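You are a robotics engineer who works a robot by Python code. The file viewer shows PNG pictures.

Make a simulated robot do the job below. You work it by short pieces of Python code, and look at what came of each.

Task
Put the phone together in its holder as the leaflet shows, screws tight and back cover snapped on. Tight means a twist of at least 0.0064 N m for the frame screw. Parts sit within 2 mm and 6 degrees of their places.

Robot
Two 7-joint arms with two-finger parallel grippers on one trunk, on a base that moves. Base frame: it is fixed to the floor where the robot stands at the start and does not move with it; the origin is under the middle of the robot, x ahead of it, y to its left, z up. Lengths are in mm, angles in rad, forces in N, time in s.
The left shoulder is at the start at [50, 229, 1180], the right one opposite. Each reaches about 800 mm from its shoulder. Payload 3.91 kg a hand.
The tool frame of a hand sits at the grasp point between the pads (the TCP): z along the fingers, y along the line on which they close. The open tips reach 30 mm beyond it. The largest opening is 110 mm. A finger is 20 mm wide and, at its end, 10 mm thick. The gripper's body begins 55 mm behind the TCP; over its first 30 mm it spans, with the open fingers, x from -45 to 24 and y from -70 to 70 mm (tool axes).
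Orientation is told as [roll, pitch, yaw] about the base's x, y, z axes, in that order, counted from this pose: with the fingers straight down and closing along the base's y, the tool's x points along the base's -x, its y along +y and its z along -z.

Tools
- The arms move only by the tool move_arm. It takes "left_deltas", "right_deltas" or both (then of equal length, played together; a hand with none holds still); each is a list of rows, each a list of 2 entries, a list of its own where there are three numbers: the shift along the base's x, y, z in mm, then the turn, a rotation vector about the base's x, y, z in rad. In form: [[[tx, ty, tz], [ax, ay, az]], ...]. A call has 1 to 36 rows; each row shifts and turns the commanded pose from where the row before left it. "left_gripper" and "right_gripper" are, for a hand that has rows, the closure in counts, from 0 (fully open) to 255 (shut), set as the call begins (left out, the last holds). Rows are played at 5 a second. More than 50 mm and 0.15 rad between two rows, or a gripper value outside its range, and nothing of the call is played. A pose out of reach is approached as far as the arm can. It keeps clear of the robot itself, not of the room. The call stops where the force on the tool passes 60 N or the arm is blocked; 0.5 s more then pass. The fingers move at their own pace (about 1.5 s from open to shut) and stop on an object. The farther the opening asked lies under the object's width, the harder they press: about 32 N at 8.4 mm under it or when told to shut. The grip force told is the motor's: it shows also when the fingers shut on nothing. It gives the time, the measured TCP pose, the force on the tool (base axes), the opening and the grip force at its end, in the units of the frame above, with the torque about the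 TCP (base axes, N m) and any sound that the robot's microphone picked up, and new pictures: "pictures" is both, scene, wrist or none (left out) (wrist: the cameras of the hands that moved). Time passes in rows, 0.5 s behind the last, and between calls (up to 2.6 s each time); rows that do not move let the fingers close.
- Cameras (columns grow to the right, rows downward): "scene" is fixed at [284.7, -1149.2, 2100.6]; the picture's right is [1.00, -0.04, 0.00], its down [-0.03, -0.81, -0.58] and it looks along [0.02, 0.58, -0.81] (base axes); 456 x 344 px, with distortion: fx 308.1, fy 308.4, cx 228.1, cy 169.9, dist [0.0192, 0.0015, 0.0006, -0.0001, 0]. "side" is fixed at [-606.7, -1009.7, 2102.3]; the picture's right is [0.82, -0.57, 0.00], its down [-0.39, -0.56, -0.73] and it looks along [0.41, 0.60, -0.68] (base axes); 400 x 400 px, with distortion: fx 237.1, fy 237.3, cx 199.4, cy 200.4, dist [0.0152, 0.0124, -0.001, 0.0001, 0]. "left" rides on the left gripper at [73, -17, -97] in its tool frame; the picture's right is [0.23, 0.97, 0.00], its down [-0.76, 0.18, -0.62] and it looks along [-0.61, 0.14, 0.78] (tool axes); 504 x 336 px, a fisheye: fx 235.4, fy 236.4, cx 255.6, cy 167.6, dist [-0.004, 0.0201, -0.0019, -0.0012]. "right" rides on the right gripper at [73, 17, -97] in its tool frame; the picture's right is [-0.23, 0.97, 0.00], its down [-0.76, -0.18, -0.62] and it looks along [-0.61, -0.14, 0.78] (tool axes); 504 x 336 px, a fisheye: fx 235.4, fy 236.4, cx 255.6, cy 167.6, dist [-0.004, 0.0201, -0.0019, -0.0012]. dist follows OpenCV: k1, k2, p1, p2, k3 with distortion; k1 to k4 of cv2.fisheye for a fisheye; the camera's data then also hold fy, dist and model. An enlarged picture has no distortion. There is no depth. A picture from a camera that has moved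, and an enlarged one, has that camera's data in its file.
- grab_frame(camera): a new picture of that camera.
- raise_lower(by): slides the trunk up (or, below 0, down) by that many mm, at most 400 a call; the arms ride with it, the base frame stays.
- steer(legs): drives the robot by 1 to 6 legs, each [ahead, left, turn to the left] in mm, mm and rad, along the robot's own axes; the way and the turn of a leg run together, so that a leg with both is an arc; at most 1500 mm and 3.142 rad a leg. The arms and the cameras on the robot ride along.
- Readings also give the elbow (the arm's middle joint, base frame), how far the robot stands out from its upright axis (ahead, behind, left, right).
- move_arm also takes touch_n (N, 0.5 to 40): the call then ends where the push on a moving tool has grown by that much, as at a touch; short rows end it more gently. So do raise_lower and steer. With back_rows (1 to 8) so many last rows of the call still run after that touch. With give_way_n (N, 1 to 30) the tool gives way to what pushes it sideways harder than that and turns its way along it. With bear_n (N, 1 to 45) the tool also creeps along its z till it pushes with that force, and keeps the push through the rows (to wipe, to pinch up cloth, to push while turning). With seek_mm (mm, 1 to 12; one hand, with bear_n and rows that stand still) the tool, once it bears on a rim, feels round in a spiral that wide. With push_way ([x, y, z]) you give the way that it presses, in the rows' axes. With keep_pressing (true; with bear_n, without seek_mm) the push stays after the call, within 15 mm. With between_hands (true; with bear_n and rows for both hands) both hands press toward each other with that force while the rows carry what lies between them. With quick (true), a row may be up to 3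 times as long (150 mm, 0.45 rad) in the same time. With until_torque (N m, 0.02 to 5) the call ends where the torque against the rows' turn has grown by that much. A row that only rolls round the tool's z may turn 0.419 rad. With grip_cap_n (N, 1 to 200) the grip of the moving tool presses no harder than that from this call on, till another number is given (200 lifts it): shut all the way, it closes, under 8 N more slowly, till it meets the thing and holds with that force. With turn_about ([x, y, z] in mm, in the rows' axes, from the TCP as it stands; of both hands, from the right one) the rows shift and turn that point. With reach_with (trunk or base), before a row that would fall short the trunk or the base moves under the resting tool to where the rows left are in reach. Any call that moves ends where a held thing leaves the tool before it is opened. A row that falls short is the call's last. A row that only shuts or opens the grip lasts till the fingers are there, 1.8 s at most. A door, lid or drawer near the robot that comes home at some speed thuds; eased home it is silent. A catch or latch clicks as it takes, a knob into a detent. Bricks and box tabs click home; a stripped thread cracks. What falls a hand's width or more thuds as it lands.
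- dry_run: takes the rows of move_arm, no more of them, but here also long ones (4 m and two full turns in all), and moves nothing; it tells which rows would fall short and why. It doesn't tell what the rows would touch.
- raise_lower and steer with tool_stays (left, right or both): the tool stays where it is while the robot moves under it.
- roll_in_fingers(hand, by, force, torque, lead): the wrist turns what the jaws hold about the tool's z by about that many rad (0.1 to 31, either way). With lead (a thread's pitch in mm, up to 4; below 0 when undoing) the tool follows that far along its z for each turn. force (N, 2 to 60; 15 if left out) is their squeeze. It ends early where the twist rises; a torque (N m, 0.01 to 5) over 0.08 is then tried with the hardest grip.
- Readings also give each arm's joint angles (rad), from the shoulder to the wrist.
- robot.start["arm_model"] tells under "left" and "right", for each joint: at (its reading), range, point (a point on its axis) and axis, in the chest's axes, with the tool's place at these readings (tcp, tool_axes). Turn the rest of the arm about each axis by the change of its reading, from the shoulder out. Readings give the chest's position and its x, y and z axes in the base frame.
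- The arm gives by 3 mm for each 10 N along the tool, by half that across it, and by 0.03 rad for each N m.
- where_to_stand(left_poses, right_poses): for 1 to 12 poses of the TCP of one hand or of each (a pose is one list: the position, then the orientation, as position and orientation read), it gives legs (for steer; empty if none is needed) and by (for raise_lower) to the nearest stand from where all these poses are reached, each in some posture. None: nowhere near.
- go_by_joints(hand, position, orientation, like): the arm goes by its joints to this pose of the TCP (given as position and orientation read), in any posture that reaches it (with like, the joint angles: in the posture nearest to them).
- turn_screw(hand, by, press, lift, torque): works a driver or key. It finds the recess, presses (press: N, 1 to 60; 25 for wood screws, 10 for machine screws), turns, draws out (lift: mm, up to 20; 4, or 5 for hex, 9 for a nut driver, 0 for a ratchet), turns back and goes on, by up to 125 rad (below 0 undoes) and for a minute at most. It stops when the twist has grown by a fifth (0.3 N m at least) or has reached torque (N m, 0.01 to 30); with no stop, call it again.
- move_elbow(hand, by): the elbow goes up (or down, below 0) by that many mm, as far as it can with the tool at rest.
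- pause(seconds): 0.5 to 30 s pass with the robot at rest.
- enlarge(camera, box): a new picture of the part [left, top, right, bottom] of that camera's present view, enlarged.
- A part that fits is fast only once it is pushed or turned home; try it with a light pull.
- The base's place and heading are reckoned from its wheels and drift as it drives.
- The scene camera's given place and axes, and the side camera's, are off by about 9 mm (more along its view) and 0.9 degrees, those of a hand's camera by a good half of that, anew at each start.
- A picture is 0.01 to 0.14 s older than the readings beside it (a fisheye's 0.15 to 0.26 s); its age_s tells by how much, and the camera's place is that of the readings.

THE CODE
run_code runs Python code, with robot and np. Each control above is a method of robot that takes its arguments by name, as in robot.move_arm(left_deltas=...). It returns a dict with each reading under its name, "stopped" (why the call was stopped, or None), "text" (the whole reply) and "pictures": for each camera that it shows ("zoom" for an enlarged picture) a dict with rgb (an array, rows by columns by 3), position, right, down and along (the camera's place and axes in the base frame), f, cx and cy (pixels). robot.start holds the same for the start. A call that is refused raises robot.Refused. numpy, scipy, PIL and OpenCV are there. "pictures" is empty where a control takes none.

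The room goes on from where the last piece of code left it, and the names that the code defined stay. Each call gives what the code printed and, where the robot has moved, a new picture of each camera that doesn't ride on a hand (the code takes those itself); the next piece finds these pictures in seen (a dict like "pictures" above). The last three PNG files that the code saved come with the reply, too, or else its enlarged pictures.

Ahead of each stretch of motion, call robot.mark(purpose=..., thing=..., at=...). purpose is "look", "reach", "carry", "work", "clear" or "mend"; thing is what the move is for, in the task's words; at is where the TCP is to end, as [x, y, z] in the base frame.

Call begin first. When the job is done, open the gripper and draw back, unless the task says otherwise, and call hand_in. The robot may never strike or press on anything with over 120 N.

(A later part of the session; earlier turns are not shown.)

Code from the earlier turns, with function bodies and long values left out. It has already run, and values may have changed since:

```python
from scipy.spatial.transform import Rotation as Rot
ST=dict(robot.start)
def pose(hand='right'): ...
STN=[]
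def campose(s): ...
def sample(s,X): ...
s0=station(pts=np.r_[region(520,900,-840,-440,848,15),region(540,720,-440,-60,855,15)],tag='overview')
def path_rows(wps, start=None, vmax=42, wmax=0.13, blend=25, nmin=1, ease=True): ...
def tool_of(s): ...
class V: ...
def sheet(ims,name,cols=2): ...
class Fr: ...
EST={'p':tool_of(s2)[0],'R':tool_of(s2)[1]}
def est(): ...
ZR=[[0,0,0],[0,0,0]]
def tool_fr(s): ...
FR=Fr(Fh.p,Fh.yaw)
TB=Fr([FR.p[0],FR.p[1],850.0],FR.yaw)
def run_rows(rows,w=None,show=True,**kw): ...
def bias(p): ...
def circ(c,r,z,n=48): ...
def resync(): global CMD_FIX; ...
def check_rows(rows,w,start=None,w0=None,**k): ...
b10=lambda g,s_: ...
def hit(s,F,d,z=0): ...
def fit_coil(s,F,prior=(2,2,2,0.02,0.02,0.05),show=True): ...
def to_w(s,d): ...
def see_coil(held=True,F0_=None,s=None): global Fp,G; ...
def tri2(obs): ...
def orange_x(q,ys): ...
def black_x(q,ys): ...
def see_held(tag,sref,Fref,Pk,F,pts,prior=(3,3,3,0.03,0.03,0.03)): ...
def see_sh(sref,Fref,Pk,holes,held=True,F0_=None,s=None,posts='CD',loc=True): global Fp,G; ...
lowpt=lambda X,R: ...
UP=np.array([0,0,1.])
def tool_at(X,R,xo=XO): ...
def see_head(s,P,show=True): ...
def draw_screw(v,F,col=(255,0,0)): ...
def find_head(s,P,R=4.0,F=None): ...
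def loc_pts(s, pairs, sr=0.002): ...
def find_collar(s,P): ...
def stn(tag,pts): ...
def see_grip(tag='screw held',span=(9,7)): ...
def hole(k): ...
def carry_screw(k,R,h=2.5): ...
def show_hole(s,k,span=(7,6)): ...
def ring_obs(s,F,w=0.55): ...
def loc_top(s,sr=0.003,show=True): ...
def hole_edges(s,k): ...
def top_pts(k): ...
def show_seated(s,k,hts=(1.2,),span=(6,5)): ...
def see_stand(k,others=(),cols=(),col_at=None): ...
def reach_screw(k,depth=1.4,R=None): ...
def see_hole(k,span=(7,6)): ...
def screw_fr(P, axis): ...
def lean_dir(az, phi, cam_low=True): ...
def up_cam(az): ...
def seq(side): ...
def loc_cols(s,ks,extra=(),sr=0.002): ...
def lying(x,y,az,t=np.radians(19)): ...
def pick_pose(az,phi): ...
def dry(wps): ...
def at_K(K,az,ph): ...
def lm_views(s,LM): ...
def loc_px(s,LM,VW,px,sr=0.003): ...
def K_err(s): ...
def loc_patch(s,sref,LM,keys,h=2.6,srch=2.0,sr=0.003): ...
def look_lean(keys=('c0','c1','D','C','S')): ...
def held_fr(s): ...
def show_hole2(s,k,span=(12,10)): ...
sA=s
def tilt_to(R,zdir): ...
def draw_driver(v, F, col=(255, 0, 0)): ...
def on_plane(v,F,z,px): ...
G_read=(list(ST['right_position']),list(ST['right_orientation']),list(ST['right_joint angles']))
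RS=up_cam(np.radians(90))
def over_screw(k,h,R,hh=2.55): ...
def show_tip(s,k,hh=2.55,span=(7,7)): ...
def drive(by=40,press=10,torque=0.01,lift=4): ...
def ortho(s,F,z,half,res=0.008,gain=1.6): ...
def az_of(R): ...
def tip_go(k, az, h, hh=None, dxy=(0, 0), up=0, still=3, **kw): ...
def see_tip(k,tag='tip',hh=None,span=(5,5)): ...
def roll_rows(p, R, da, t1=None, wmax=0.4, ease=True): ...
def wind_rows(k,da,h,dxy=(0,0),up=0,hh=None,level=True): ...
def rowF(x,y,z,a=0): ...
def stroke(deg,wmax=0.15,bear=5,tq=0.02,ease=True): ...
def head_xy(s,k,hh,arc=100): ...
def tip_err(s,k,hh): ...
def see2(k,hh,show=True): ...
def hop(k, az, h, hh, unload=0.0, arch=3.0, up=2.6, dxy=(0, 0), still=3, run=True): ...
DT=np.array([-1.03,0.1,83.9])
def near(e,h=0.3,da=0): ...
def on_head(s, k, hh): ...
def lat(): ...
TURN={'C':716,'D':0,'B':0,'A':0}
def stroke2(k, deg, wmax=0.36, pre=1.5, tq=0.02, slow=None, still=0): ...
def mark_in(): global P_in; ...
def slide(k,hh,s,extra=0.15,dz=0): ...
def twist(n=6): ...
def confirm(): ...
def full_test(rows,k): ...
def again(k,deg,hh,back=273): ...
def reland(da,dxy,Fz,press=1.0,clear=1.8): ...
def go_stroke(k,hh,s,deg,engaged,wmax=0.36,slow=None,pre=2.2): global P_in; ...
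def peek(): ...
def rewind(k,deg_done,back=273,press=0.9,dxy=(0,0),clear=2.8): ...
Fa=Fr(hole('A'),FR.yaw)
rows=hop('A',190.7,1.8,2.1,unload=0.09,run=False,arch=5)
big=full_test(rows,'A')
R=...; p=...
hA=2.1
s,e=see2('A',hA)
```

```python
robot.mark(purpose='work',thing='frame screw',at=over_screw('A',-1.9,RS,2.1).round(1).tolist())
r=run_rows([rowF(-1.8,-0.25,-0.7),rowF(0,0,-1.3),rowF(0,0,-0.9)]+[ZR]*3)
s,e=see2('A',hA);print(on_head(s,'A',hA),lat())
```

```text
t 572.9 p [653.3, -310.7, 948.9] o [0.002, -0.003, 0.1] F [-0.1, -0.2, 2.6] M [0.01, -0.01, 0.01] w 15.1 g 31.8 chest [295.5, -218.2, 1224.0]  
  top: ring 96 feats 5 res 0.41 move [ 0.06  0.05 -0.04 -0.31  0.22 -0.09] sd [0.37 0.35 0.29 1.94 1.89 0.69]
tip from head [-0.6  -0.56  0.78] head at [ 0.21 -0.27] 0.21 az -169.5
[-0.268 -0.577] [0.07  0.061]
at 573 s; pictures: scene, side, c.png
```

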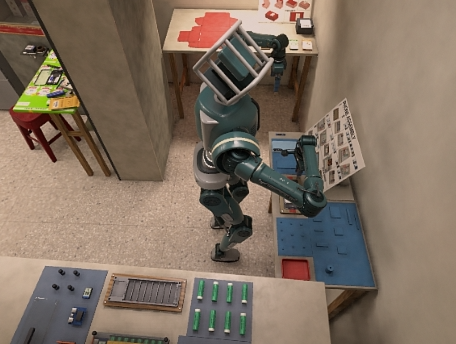

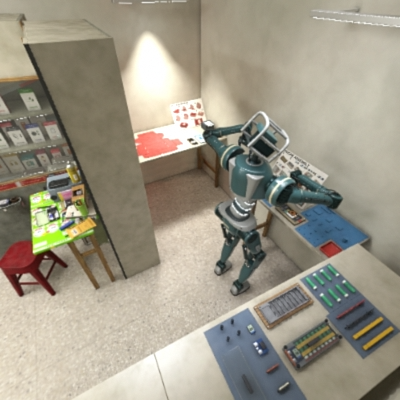

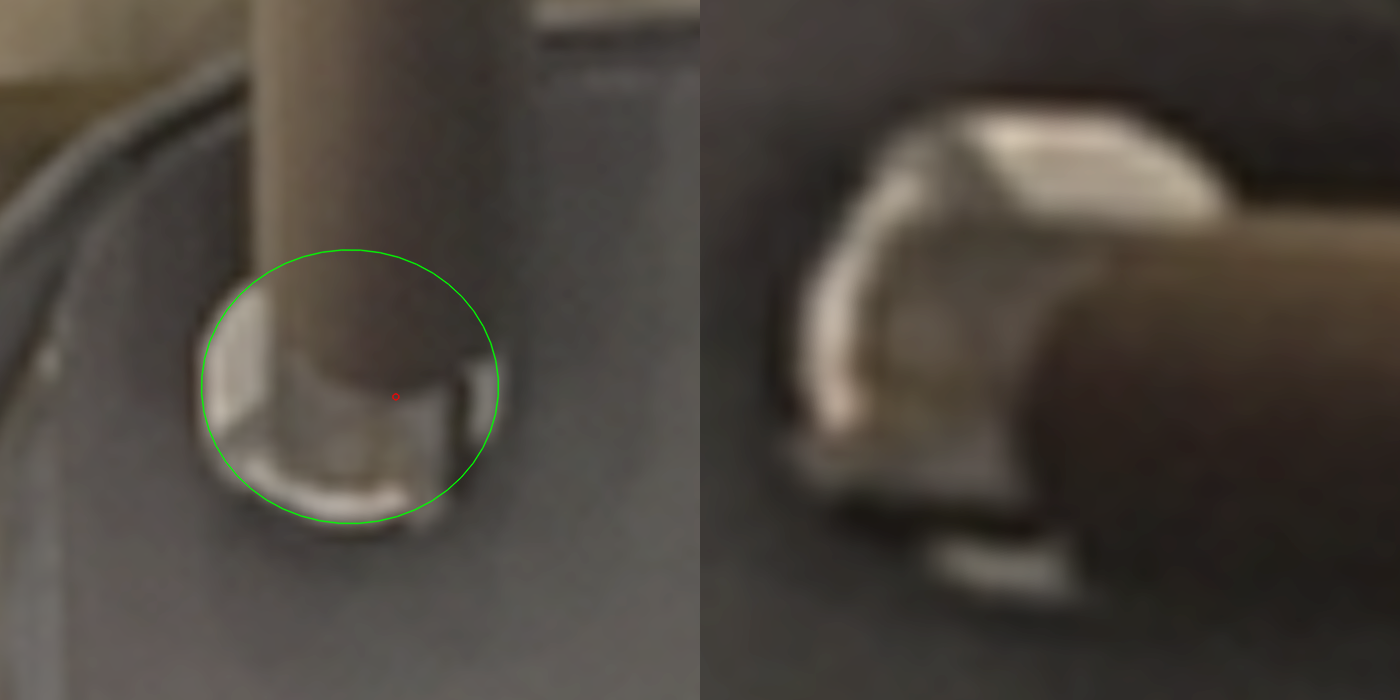

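```python
r=go_stroke('A',hA,s,273,False)
s=peek()
```

```text
t 577.1 p [654.9, -310.9, 947.9] o [-0.008, 0.001, 1.619] F [0.8, -1.0, 5.1] M [-0.17, -0.1, -0.01] w 15.1 g 32.2 chest [294.3, -218.0, 1222.5]  
turned 273.0 of 273.0, total 273.0, az -82.3 q7 2.899 side [ 1.3 -1.7]
at 577 s; pictures: scene, side, c.png
```

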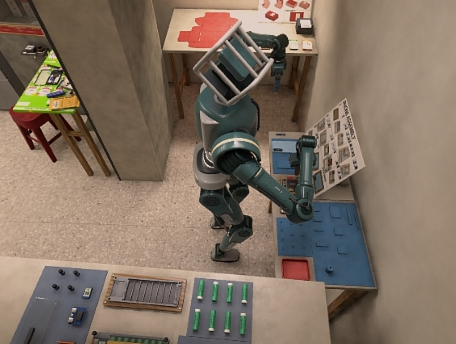

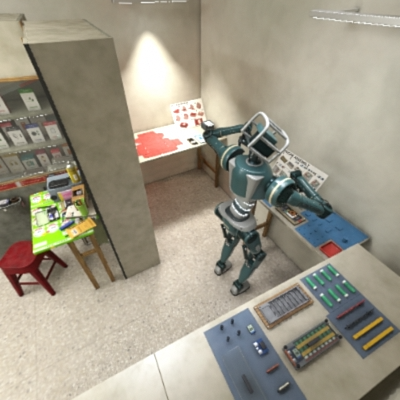

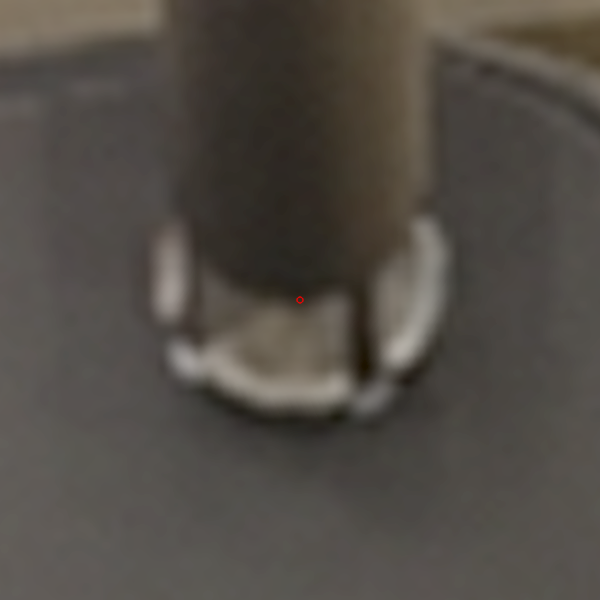

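```python
hA=1.85;s,e=again('A',273,hA)
```

```text
t 581.2 p [652.3, -309.2, 948.8] o [0.002, -0.001, 0.1] F [0.2, -0.1, 3.6] M [-0.02, -0.02, -0.01] w 15.1 g 32.2 chest [293.9, -218.4, 1219.3]  
  top: ring 96 feats 5 res 0.38 move [-0.04 -0.09  0.06  0.5  -0.1   0.19] sd [0.36 0.36 0.3  1.99 1.87 0.7 ]
tip from head [-1.38  0.72  1.27] head at [ 0.24 -0.3 ] 0.17 az -169.5
on head [-0.86  0.69] side [ 0.2 -0.2] Fz 3.6
at 581 s; pictures: scene, side, c.png
```

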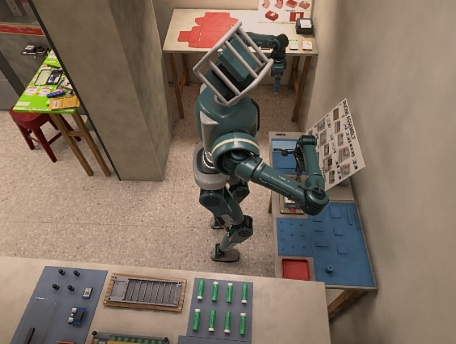

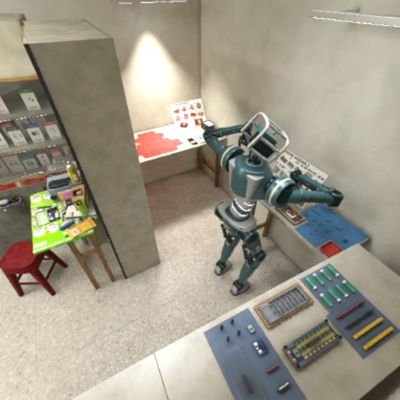

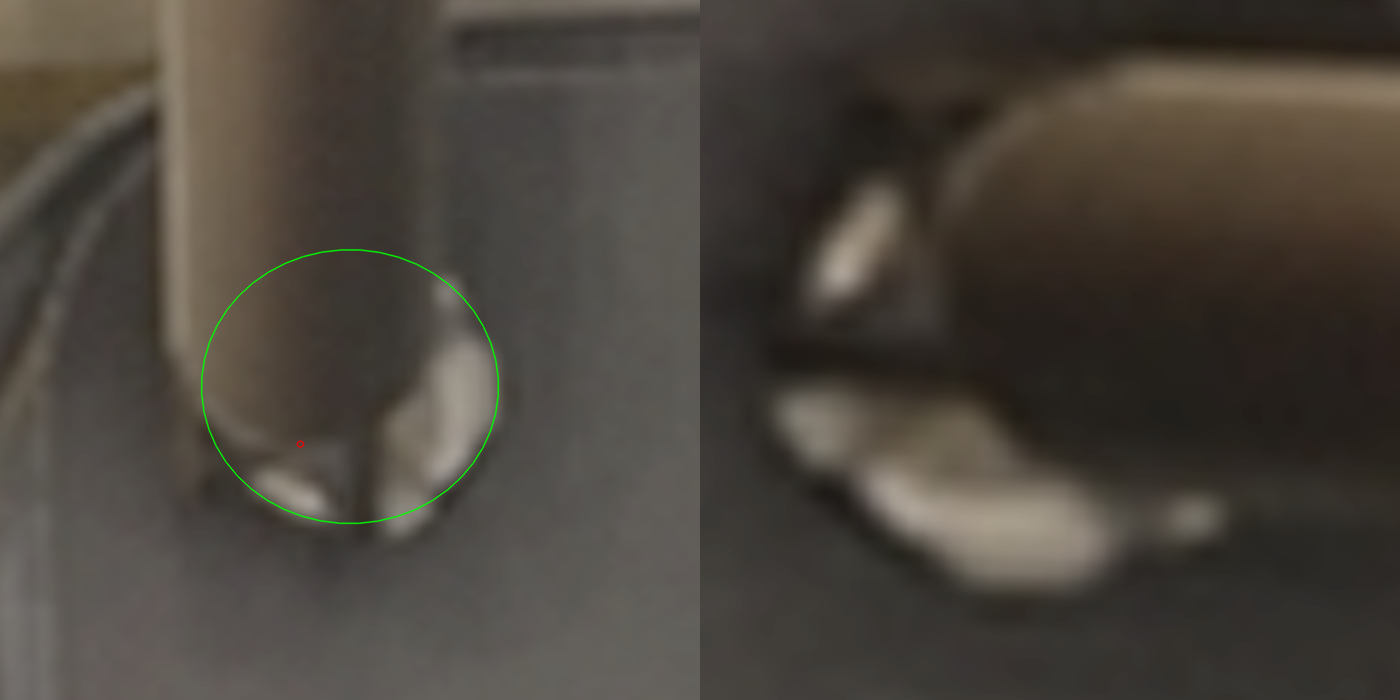

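```python
TURN['A']-=3
r=go_stroke('A',hA,s,274,False)
s=peek()
```

```text
t 585.4 p [657.1, -310.2, 947.4] o [0.005, 0.008, 1.594] F [1.4, -0.9, 4.0] M [-0.15, -0.02, 0.0] w 15.1 g 31.8 chest [294.0, -218.6, 1219.6]  
turned 274.4 of 274.0, total 544.4, az -83.8 q7 2.918 side [ 0.6 -1.6]
at 585 s; pictures: scene, side, c.png
```

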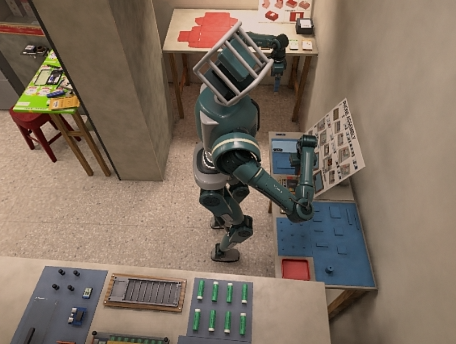

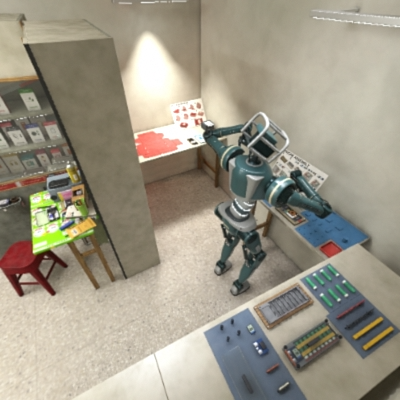

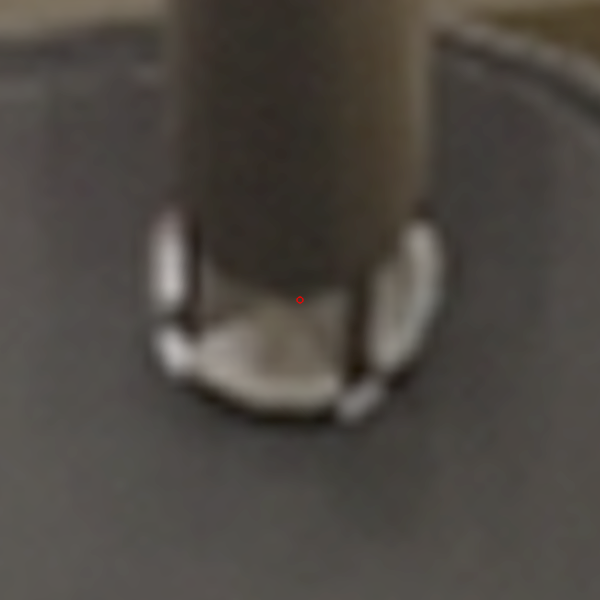

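```python
hA=1.6
r=rewind('A',274,back=267,press=1.0,dxy=(-0.15,0.15));s,e=see2('A',hA);print(on_head(s,'A',hA),lat())
```

```text
t 589.5 p [655.4, -309.5, 948.6] o [0.003, 0.003, -0.019] F [0.4, -1.3, 3.0] M [-0.08, 0.0, 0.01] w 15.1 g 31.9 chest [293.9, -218.3, 1221.1]  
  top: ring 95 feats 6 res 0.48 move [ 0.06 -0.05  0.06  0.26  0.36  0.05] sd [0.35 0.27 0.28 1.57 1.85 0.56]
tip from head [ 0.27 -0.07  1.52] head at [ 0.24 -0.15] 0.24 az -176.3
[ 0.887 -0.18 ] [ 0.167 -1.011]
at 590 s; pictures: scene, side, c.png
```

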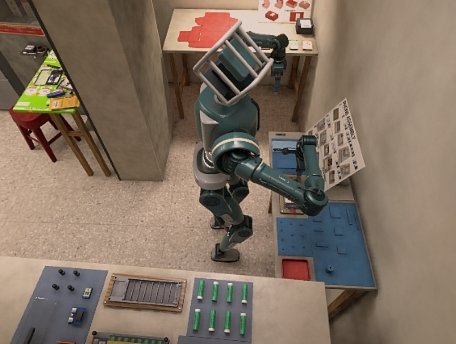

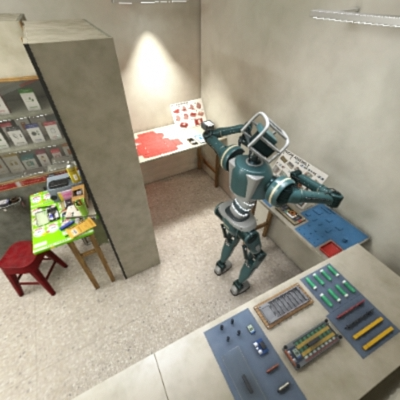

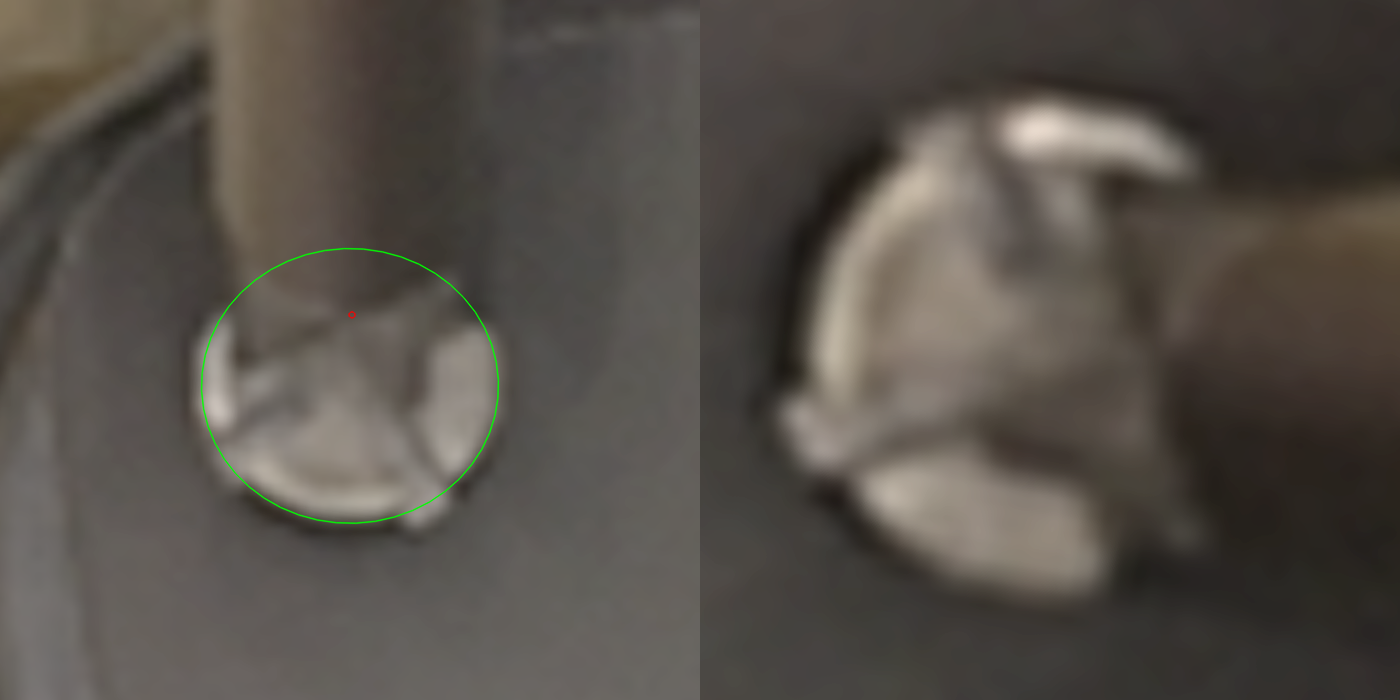

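```python
TURN['A']+=3
r=go_stroke('A',hA,s,268,False)
s=peek()
```

```text
t 593.3 p [655.7, -309.9, 948.4] o [-0.005, 0.007, 1.586] F [0.7, -0.9, 4.1] M [-0.04, -0.06, -0.01] w 15.1 g 31.8 chest [295.3, -219.0, 1220.1]  
turned 268.0 of 268.0, total 815.4, az -84.2 q7 2.922 side [ 0.8 -0.5]
at 593 s; pictures: scene, side, c.png
```

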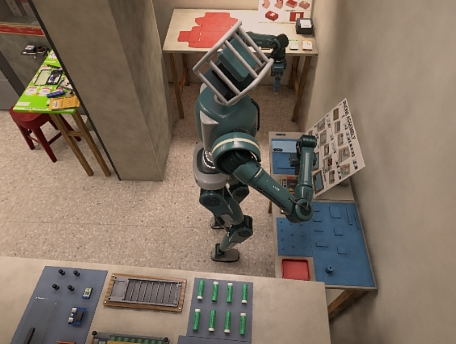

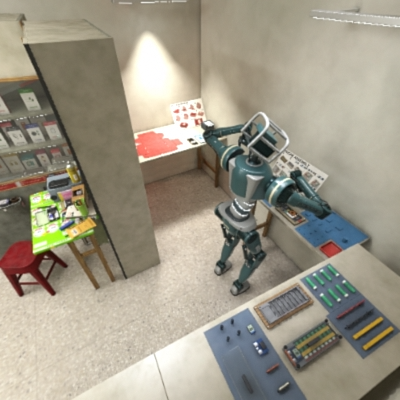

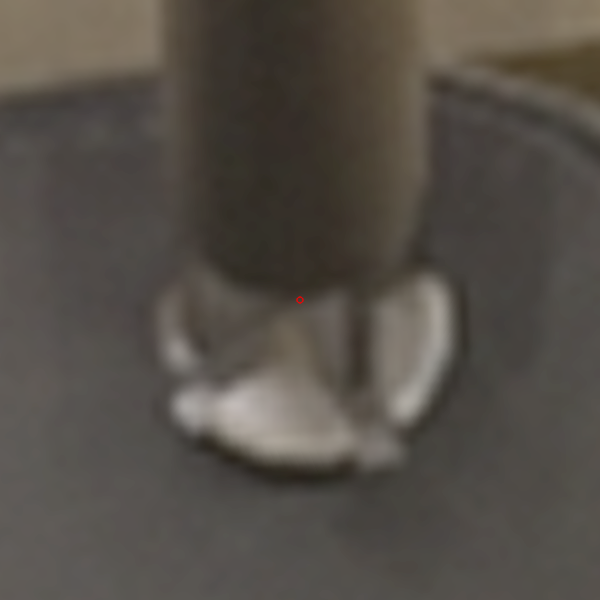

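```python
hA=1.35
r=rewind('A',268,back=272,press=1.0,dxy=(0.2,0.0));s,e=see2('A',hA);print(on_head(s,'A',hA),lat())
```

```text
t 597.5 p [653.0, -311.4, 949.0] o [0.006, 0.003, 0.044] F [-0.5, 0.5, 0.0] M [-0.05, 0.02, 0.0] w 15.1 g 32.1 chest [295.0, -218.5, 1222.7]  
  top: ring 96 feats 5 res 0.45 move [ 0.02 -0.03  0.04  0.16  0.14  0.05] sd [0.37 0.36 0.31 1.99 1.9  0.7 ]
tip from head [-1.94 -0.84  1.59] head at [ 0.36 -0.06] 0.15 az -172.5
[-1.284 -0.902] [-0.257 -0.4  ]
at 598 s; pictures: scene, side, c.png
```

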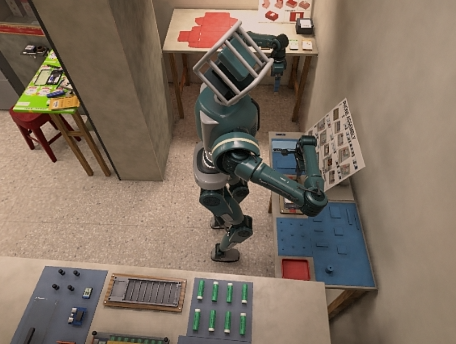

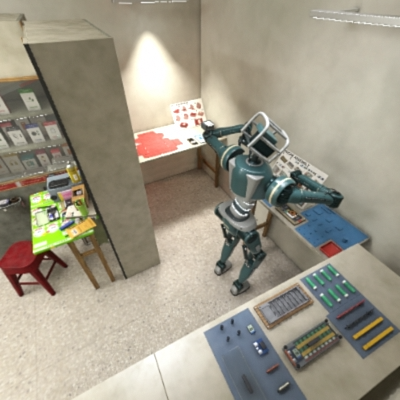

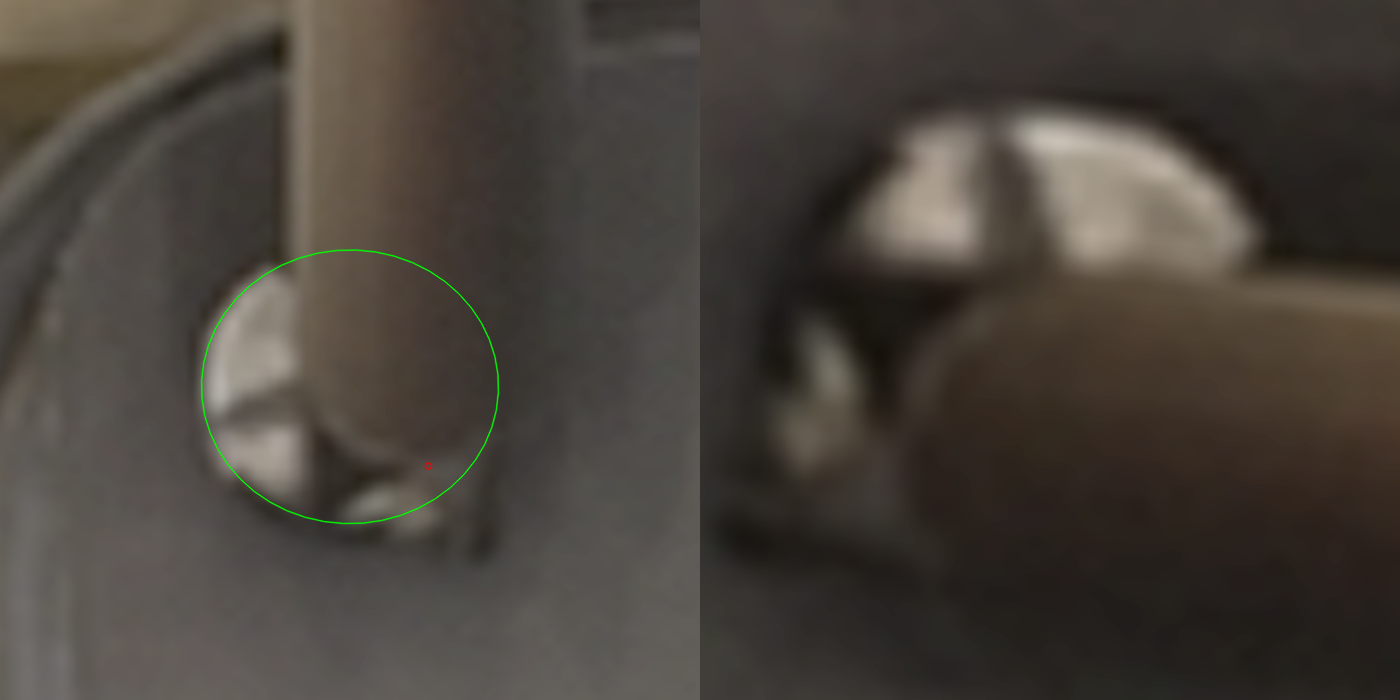

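```python
r=run_rows([rowF(0.6,0.45,0.3,-0.045),rowF(0.5,0.35,0,-0.04),rowF(0,0,-0.8),rowF(0,0,-0.6)]+[ZR]*3)
s,e=see2('A',hA);print(on_head(s,'A',hA),lat())
```

```text
t 599.0 p [653.3, -309.8, 947.0] o [0.003, 0.005, -0.033] F [-1.8, -1.0, 3.5] M [-0.06, 0.08, -0.01] w 15.1 g 31.4 chest [294.8, -218.5, 1222.7]  
  top: ring 96 feats 5 res 0.37 move [-0.06 -0.06  0.02  0.32 -0.29  0.09] sd [0.35 0.32 0.31 1.88 1.8  0.64]
tip from head [-0.37 -0.02 -0.14] head at [ 0.27 -0.27] 0.23 az -177.2
[-0.424 -0.009] [-1.052 -0.865]
at 599 s; pictures: scene, side, c.png
```

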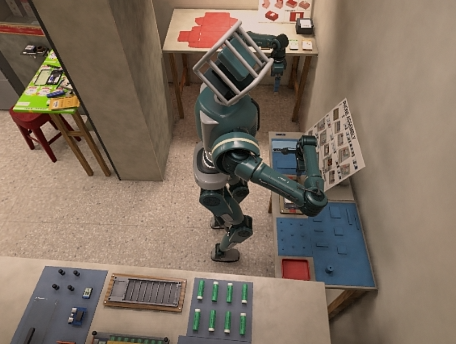

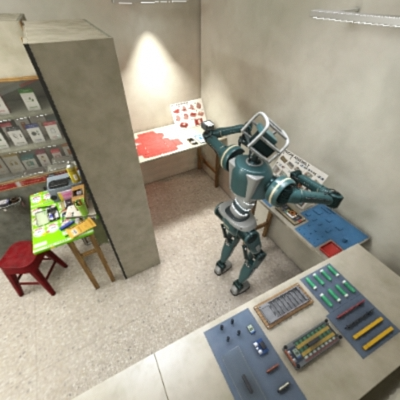

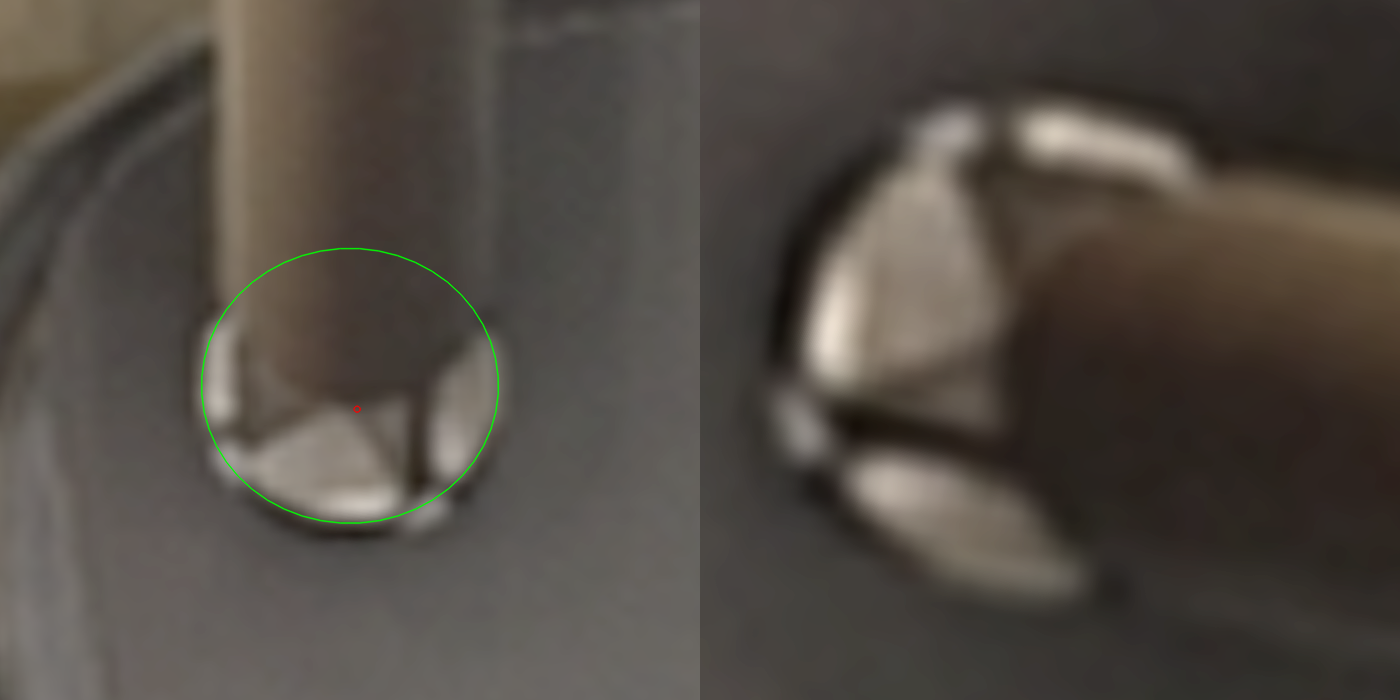

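```python
r=go_stroke('A',hA,s,277,True,wmax=0.33,slow=(170,0.125),pre=1.8)
if r['stopped']: r=confirm()
s=peek()
```

```text
t 604.5 p [654.7, -309.9, 947.8] o [-0.007, 0.017, 1.694] F [1.8, 0.0, -0.6] M [-0.03, -0.07, 0.04] w 15.1 g 32.3 chest [294.1, -218.8, 1219.6] stopped in row 25 (right hand): the torque grew by the amount asked; the commanded pose is now the measured one ['stopped in row 25 (right hand): the torque grew by the amount asked; the commanded pose is now the measured one']
turned 261.1 of 277.0, total 1076.5, az -78.0 q7 2.813 side [ 1.  -0.2]
t 605.4 p [654.7, -310.0, 947.8] o [-0.01, 0.014, 1.668] F [-0.6, 0.0, 0.8] M [-0.01, 0.01, 0.08] w 15.1 g 31.5 chest [294.1, -218.8, 1219.6] stopped in row 2 (right hand): the torque grew by the amount asked; the commanded pose is now the measured one ['stopped in row 2 (right hand): the torque grew by the amount asked; the commanded pose is now the measured one']
turned 1.5
at 605 s; pictures: scene, side, c.png
```

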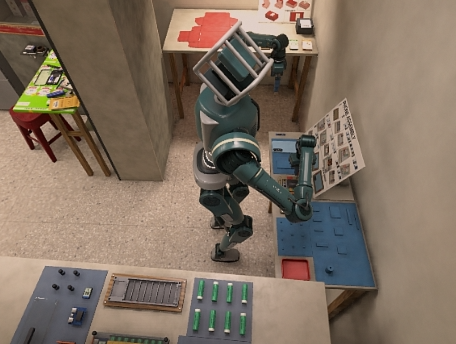

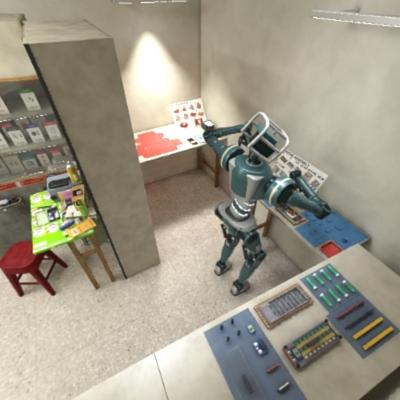

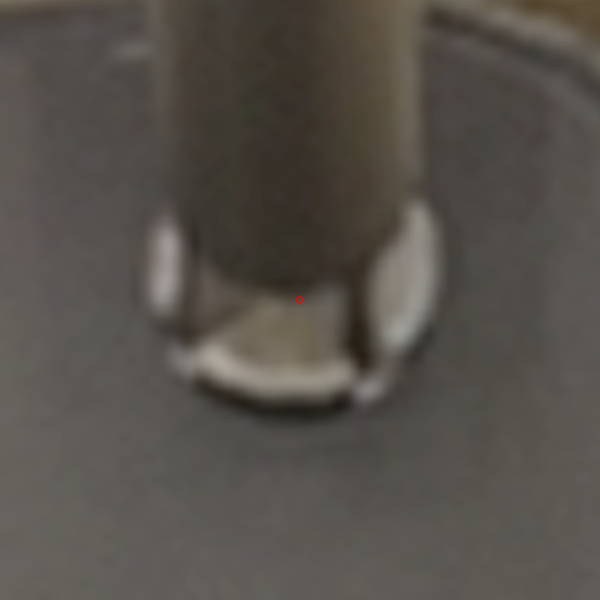

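```python
EST['R']=pose()[1];EST['p']=hole('A')+[0,0,0.2]-EST['R']@DT;resync()
p,R=est();rows,p,R=roll_rows(p,R,0.09);rows+=[[[0,0,3.0],[0,0,0]]];p=p+[0,0,3]
RDb=up_cam(np.radians(30));SD=TB(126.5,-356.4,26.3);pOver=SD+[0,0,5]-RDb@DT
wps=[(p+[0,0,14],up_cam(np.radians(-72))),(TB(75,-130,135),up_cam(np.radians(-25))),(pOver+[0,0,14],RDb),(pOver+[0,0,4],RDb)]
cc=p-bias(p)
rows+=path_rows([(np.array(q)-bias(np.array(q)),R_) for q,R_ in wps],start=(cc,R),blend=14)+[[[0,0,-2.5],[0,0,0]],[[0,0,-1.5],[0,0,0]]]
print(len(rows),robot.dry_run(right_deltas=rows)['text']);check_rows(rows,15,driver=False)
p,R=est();out=[]
for d,v in rows:
    p=p+d;R=Rot.from_rotvec(v).as_matrix()@R;out.append(TB.inv(p+R@DT).round(0).tolist())
print(out)
```

```text
19 every row is in reach
clear: driver, its stand, leaflet, wall, lowest z [999.   57.2  84.5  78.   64.2] at [ 0 18  5 16  0] of 19
[[31.0, 77.0, 11.0], [31.0, 77.0, 14.0], [30.0, 75.0, 27.0], [37.0, 44.0, 32.0], [44.0, 9.0, 36.0], [52.0, -26.0, 40.0], [59.0, -61.0, 44.0], [66.0, -97.0, 48.0], [74.0, -131.0, 51.0], [81.0, -164.0, 51.0], [89.0, -197.0, 50.0], [96.0, -230.0, 49.0], [104.0, -263.0, 49.0], [111.0, -296.0, 48.0], [119.0, -328.0, 47.0], [125.0, -352.0, 45.0], [125.0, -354.0, 37.0], [125.0, -354.0, 34.0], [125.0, -354.0, 33.0]]
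at 605 s; pictures: scene, side
```

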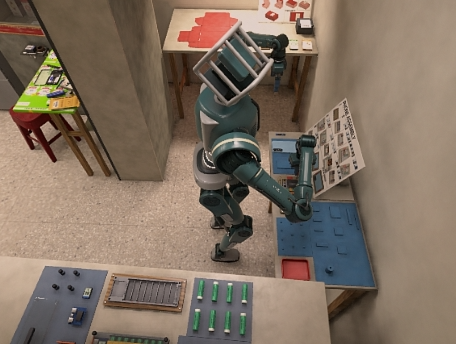

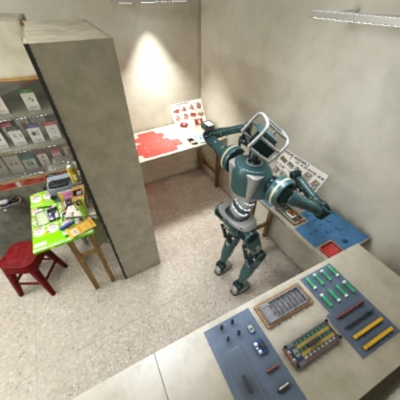

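```python
robot.mark(purpose='carry',thing='screwdriver',at=(pOver-[0,0,39]).round(1).tolist())
r=run_rows(rows+[ZR]*3);EST['p']=pOver.copy()
def see_stand():
    s=stn('stand',np.array([SD+TB.R@[a,b,z] for z in(-36,-15,0,10) for a in(-15,0,15) for b in(-15,0,15)]));T_=tool_fr(s);Fs=Fr(SD,TB.yaw)
    v=V(s,SD-[0,0,8],(18,22),700,gain=1.4,up=UP)
    for r_,z in((13,0),(2.5,0),(13,-35)): v.line(Fs(circ((0,0),r_,z)),(0,255,0))
    v.dot(T_(*DT));sheet([v,V(s,SD-[0,0,8],(18,22),700,gain=1.4,up=UP)],'c.png');print('tip',Fs.inv(T_(*DT)).round(2));return s,v
s,v=see_stand()
```

```text
t 609.9 p [713.0, -747.8, 969.8] o [0.005, -0.002, -2.705] F [-0.5, 0.1, -0.7] M [-0.01, -0.01, 0.01] w 15.1 g 31.8 chest [294.5, -218.7, 1220.4]  
tip [ 0.06 -0.45  5.  ]
at 610 s; pictures: scene, side, c.png
```

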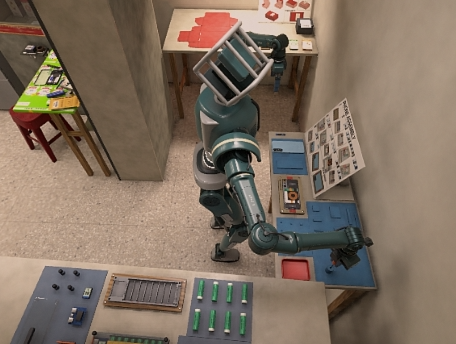

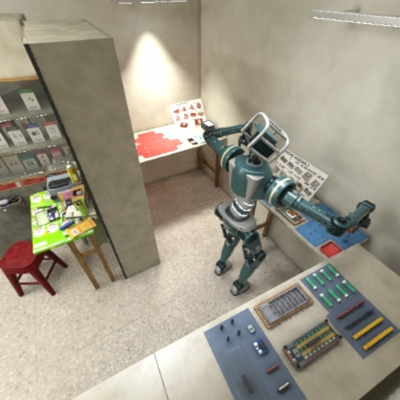

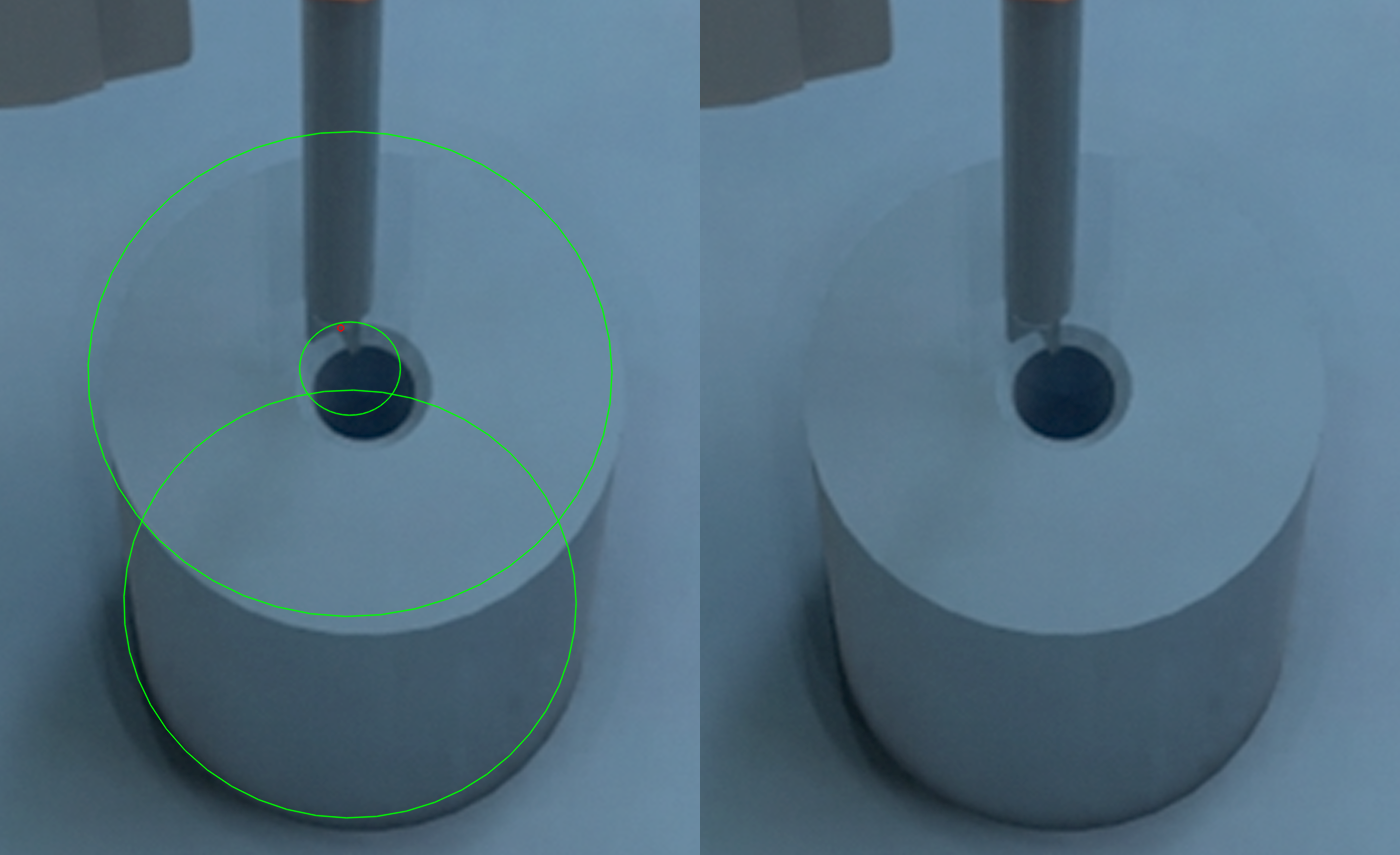

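```python
d=TB.R@np.array([-0.39,1.29,0])
rows=[[(d+[0,0,-2.5]).tolist(),[0,0,0]]]+[[[0,0,-z],[0,0,0]] for z in(4,4,5,5,5,5,5,3.5,2,1.2,0.8,0.8,0.8)]
r=run_rows(rows+[ZR],touch_n=3.0)
print(G_read)
```

```text
t 613.1 p [713.8, -745.8, 926.8] o [0.005, -0.002, -2.705] F [0.2, -0.6, 0.9] M [-0.02, 0.03, 0.0] w 15.1 g 31.6 chest [294.4, -218.6, 1220.3] stopped in row 14 (right hand): the force on the tool changed by as much as was asked; the commanded pose now lies on the row's line, as far along as the tool got ["stopped in row 14 (right hand): the force on the tool changed by as much as was asked; the commanded pose now lies on the row's line, as far along as the tool got"]
([711.5, -745.7, 926.3], [0.027, -0.006, -1.944], [0.986, 1.391, -1.215, 1.482, -1.669, 1.323, -1.103])
at 613 s; pictures: scene, side
```

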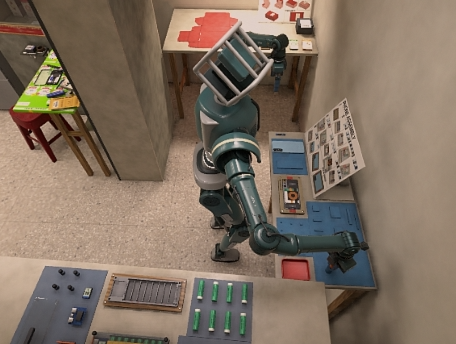

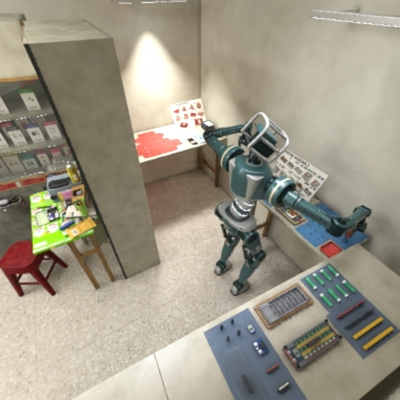

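```python
EST['p']=TB(126.5,-356.4,-8.7)-EST['R']@DT;resync()
cv0=np.array([648,-100,855.]);print(TB.inv(cv0))
for q in STN[:60]+STN[168:]:
    C,R=campose(q);d=cv0-C;a=np.degrees(np.arccos(d@R[:,2]/np.linalg.norm(d)))
    if a<60 and np.linalg.norm(d)<480: print(q['id'],q['tag'],TB.inv(C).round(0),round(a),round(np.linalg.norm(d)),len(q.get('zooms',q.get('z',[]))))
print(s0.keys())
```

```text
[  5.361 284.823   4.694]
2 frame hover [-61. 193. 202.] 37 228 0
3 frame pre [-66. 202. 133.] 39 169 0
4 frame grasp [-65. 203. 129.] 39 165 0
5 frame gripped [-63. 203. 128.] 39 163 0
6 same, no time [-63. 203. 128.] 39 163 0
7 after pause [-63. 203. 128.] 39 163 0
170 hole A [ 13.  38. 159.] 32 291 0
171 hole A 2 [ 11.  37. 156.] 33 291 0
172 hole A 3 [ 11.  36. 156.] 33 291 0
173 hole A 4 [ 11.  36. 155.] 33 290 0
174 hole A 5 [ 11.  36. 154.] 33 290 0
175 hole A 6 [ 11.  36. 153.] 33 290 0
176 A released [ 10.  36. 160.] 32 293 0
187 tip C [-47. -65. 199.] 60 403 0
193 tip C [  33. -134.  202.] 27 464 0
198 tip C [ 96. -99. 197.] 43 439 0
203 tip D [-110.  -60.  197.] 56 412 0
204 tip D [-109.  -60.  199.] 56 412 0
205 tip D [-109.  -60.  199.] 56 412 0
206 tip D [-109.  -61.  198.] 56 412 0
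207 tip D [-108.  -59.  199.] 56 411 0
208 tip D [-110.  -59.  199.] 56 411 0
209 tip D [-110.  -60.  198.] 56 412 0
210 tip D [-111.  -53.  198.] 59 407 0
211 tip D [   8. -128.  195.] 35 455 0
212 tip D [ -63. -129.  197.] 29 462 0
214 tip D [   6. -128.  195.] 34 455 0
219 tip D [  32. -102.  196.] 47 433 0
220 tip B [-56. -35. 201.] 25 380 0
221 tip B [-92.  42. 199.] 52 326 0
222 tip B [-92.  42. 199.] 52 326 0
223 tip B [-23. -43. 198.] 21 382 0
224 tip B [-92.  41. 198.] 52 326 0
225 tip B [-69. -25. 198.] 29 372 0
226 bit [-24. -44. 198.] 21 383 0
227 tip B [-92.  39. 198.] 51 328 0
228 bit [-27. -44. 197.] 21 382 0
229 tip B [-91.  40. 198.] 52 327 0
230 bit [-27. -44. 198.] 22 382 0
231 tip A [-45.  82. 201.] 51 286 0
232 tip A [-47.  82. 199.] 51 286 0
233 bit [ 21.  -0. 197.] 19 344 0
234 tip A [-47.  82. 200.] 51 286 0
235 bit [ 21.   1. 199.] 19 344 0
236 tip A [-45.  90. 200.] 54 280 0
237 bit [ 19.   1. 198.] 19 344 0
238 tip A [-47.  84. 199.] 52 285 0
239 tip A [-44.  92. 198.] 55 278 0
240 bit [ 25.   1. 199.] 19 345 0
dict_keys(['id', 'tag', 'cam', 'tcp', 'w', 'q', 'full', 'C', 'R', 'tiles', 'Cb', 'Rb', 'e'])
at 613 s; pictures: none, as the robot has not moved
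```

```python
SID={q['id']:q for q in STN}
def plan(s,z,x0,x1,y0,y1,res=0.2,gain=1.3,F=None):
    F=TB if F is None else F;X,Y=np.meshgrid(np.arange(x0,x1,res),np.arange(y1,y0,-res));im,m=sample(s,F(np.stack([X,Y,np.full_like(X,z)],-1).reshape(-1,3)).reshape(X.shape+(3,)))
    return np.clip(im*gain,0,255).astype(np.uint8)
ims=[plan(SID[i],3,-100,110,215,355,res=0.25) for i in(2,3,176,240)]
sheet(ims,'c.png')
for i in(2,3,4,5,8,9,10,11):print(i,SID[i]['tag'],TB.inv(tool_of(SID[i])[0]).round(1),round(az_of(tool_of(SID[i])[1]),1),SID[i]['w'])
```

```text
2 frame hover [ 14.2 173.6 101.1] -179.4 110.0
3 frame pre [  9.  182.1  31.6] -179.9 90.0
4 frame grasp [  9.8 183.9  27.7] -179.9 90.0
5 frame gripped [ 11.3 183.8  26. ] -179.9 76.9
8 frame over holder [ 2.7 -4.8 36.8] 90.1 76.9
9 frame low [ 0.5 -1.9 34.6] 90.3 76.9
10 frame eased [ 0.4 -1.1 34.6] 90.2 76.9
11 frame aligned [ 0.5 -2.3 35.3] 89.7 76.9
at 613 s; pictures: c.png
```

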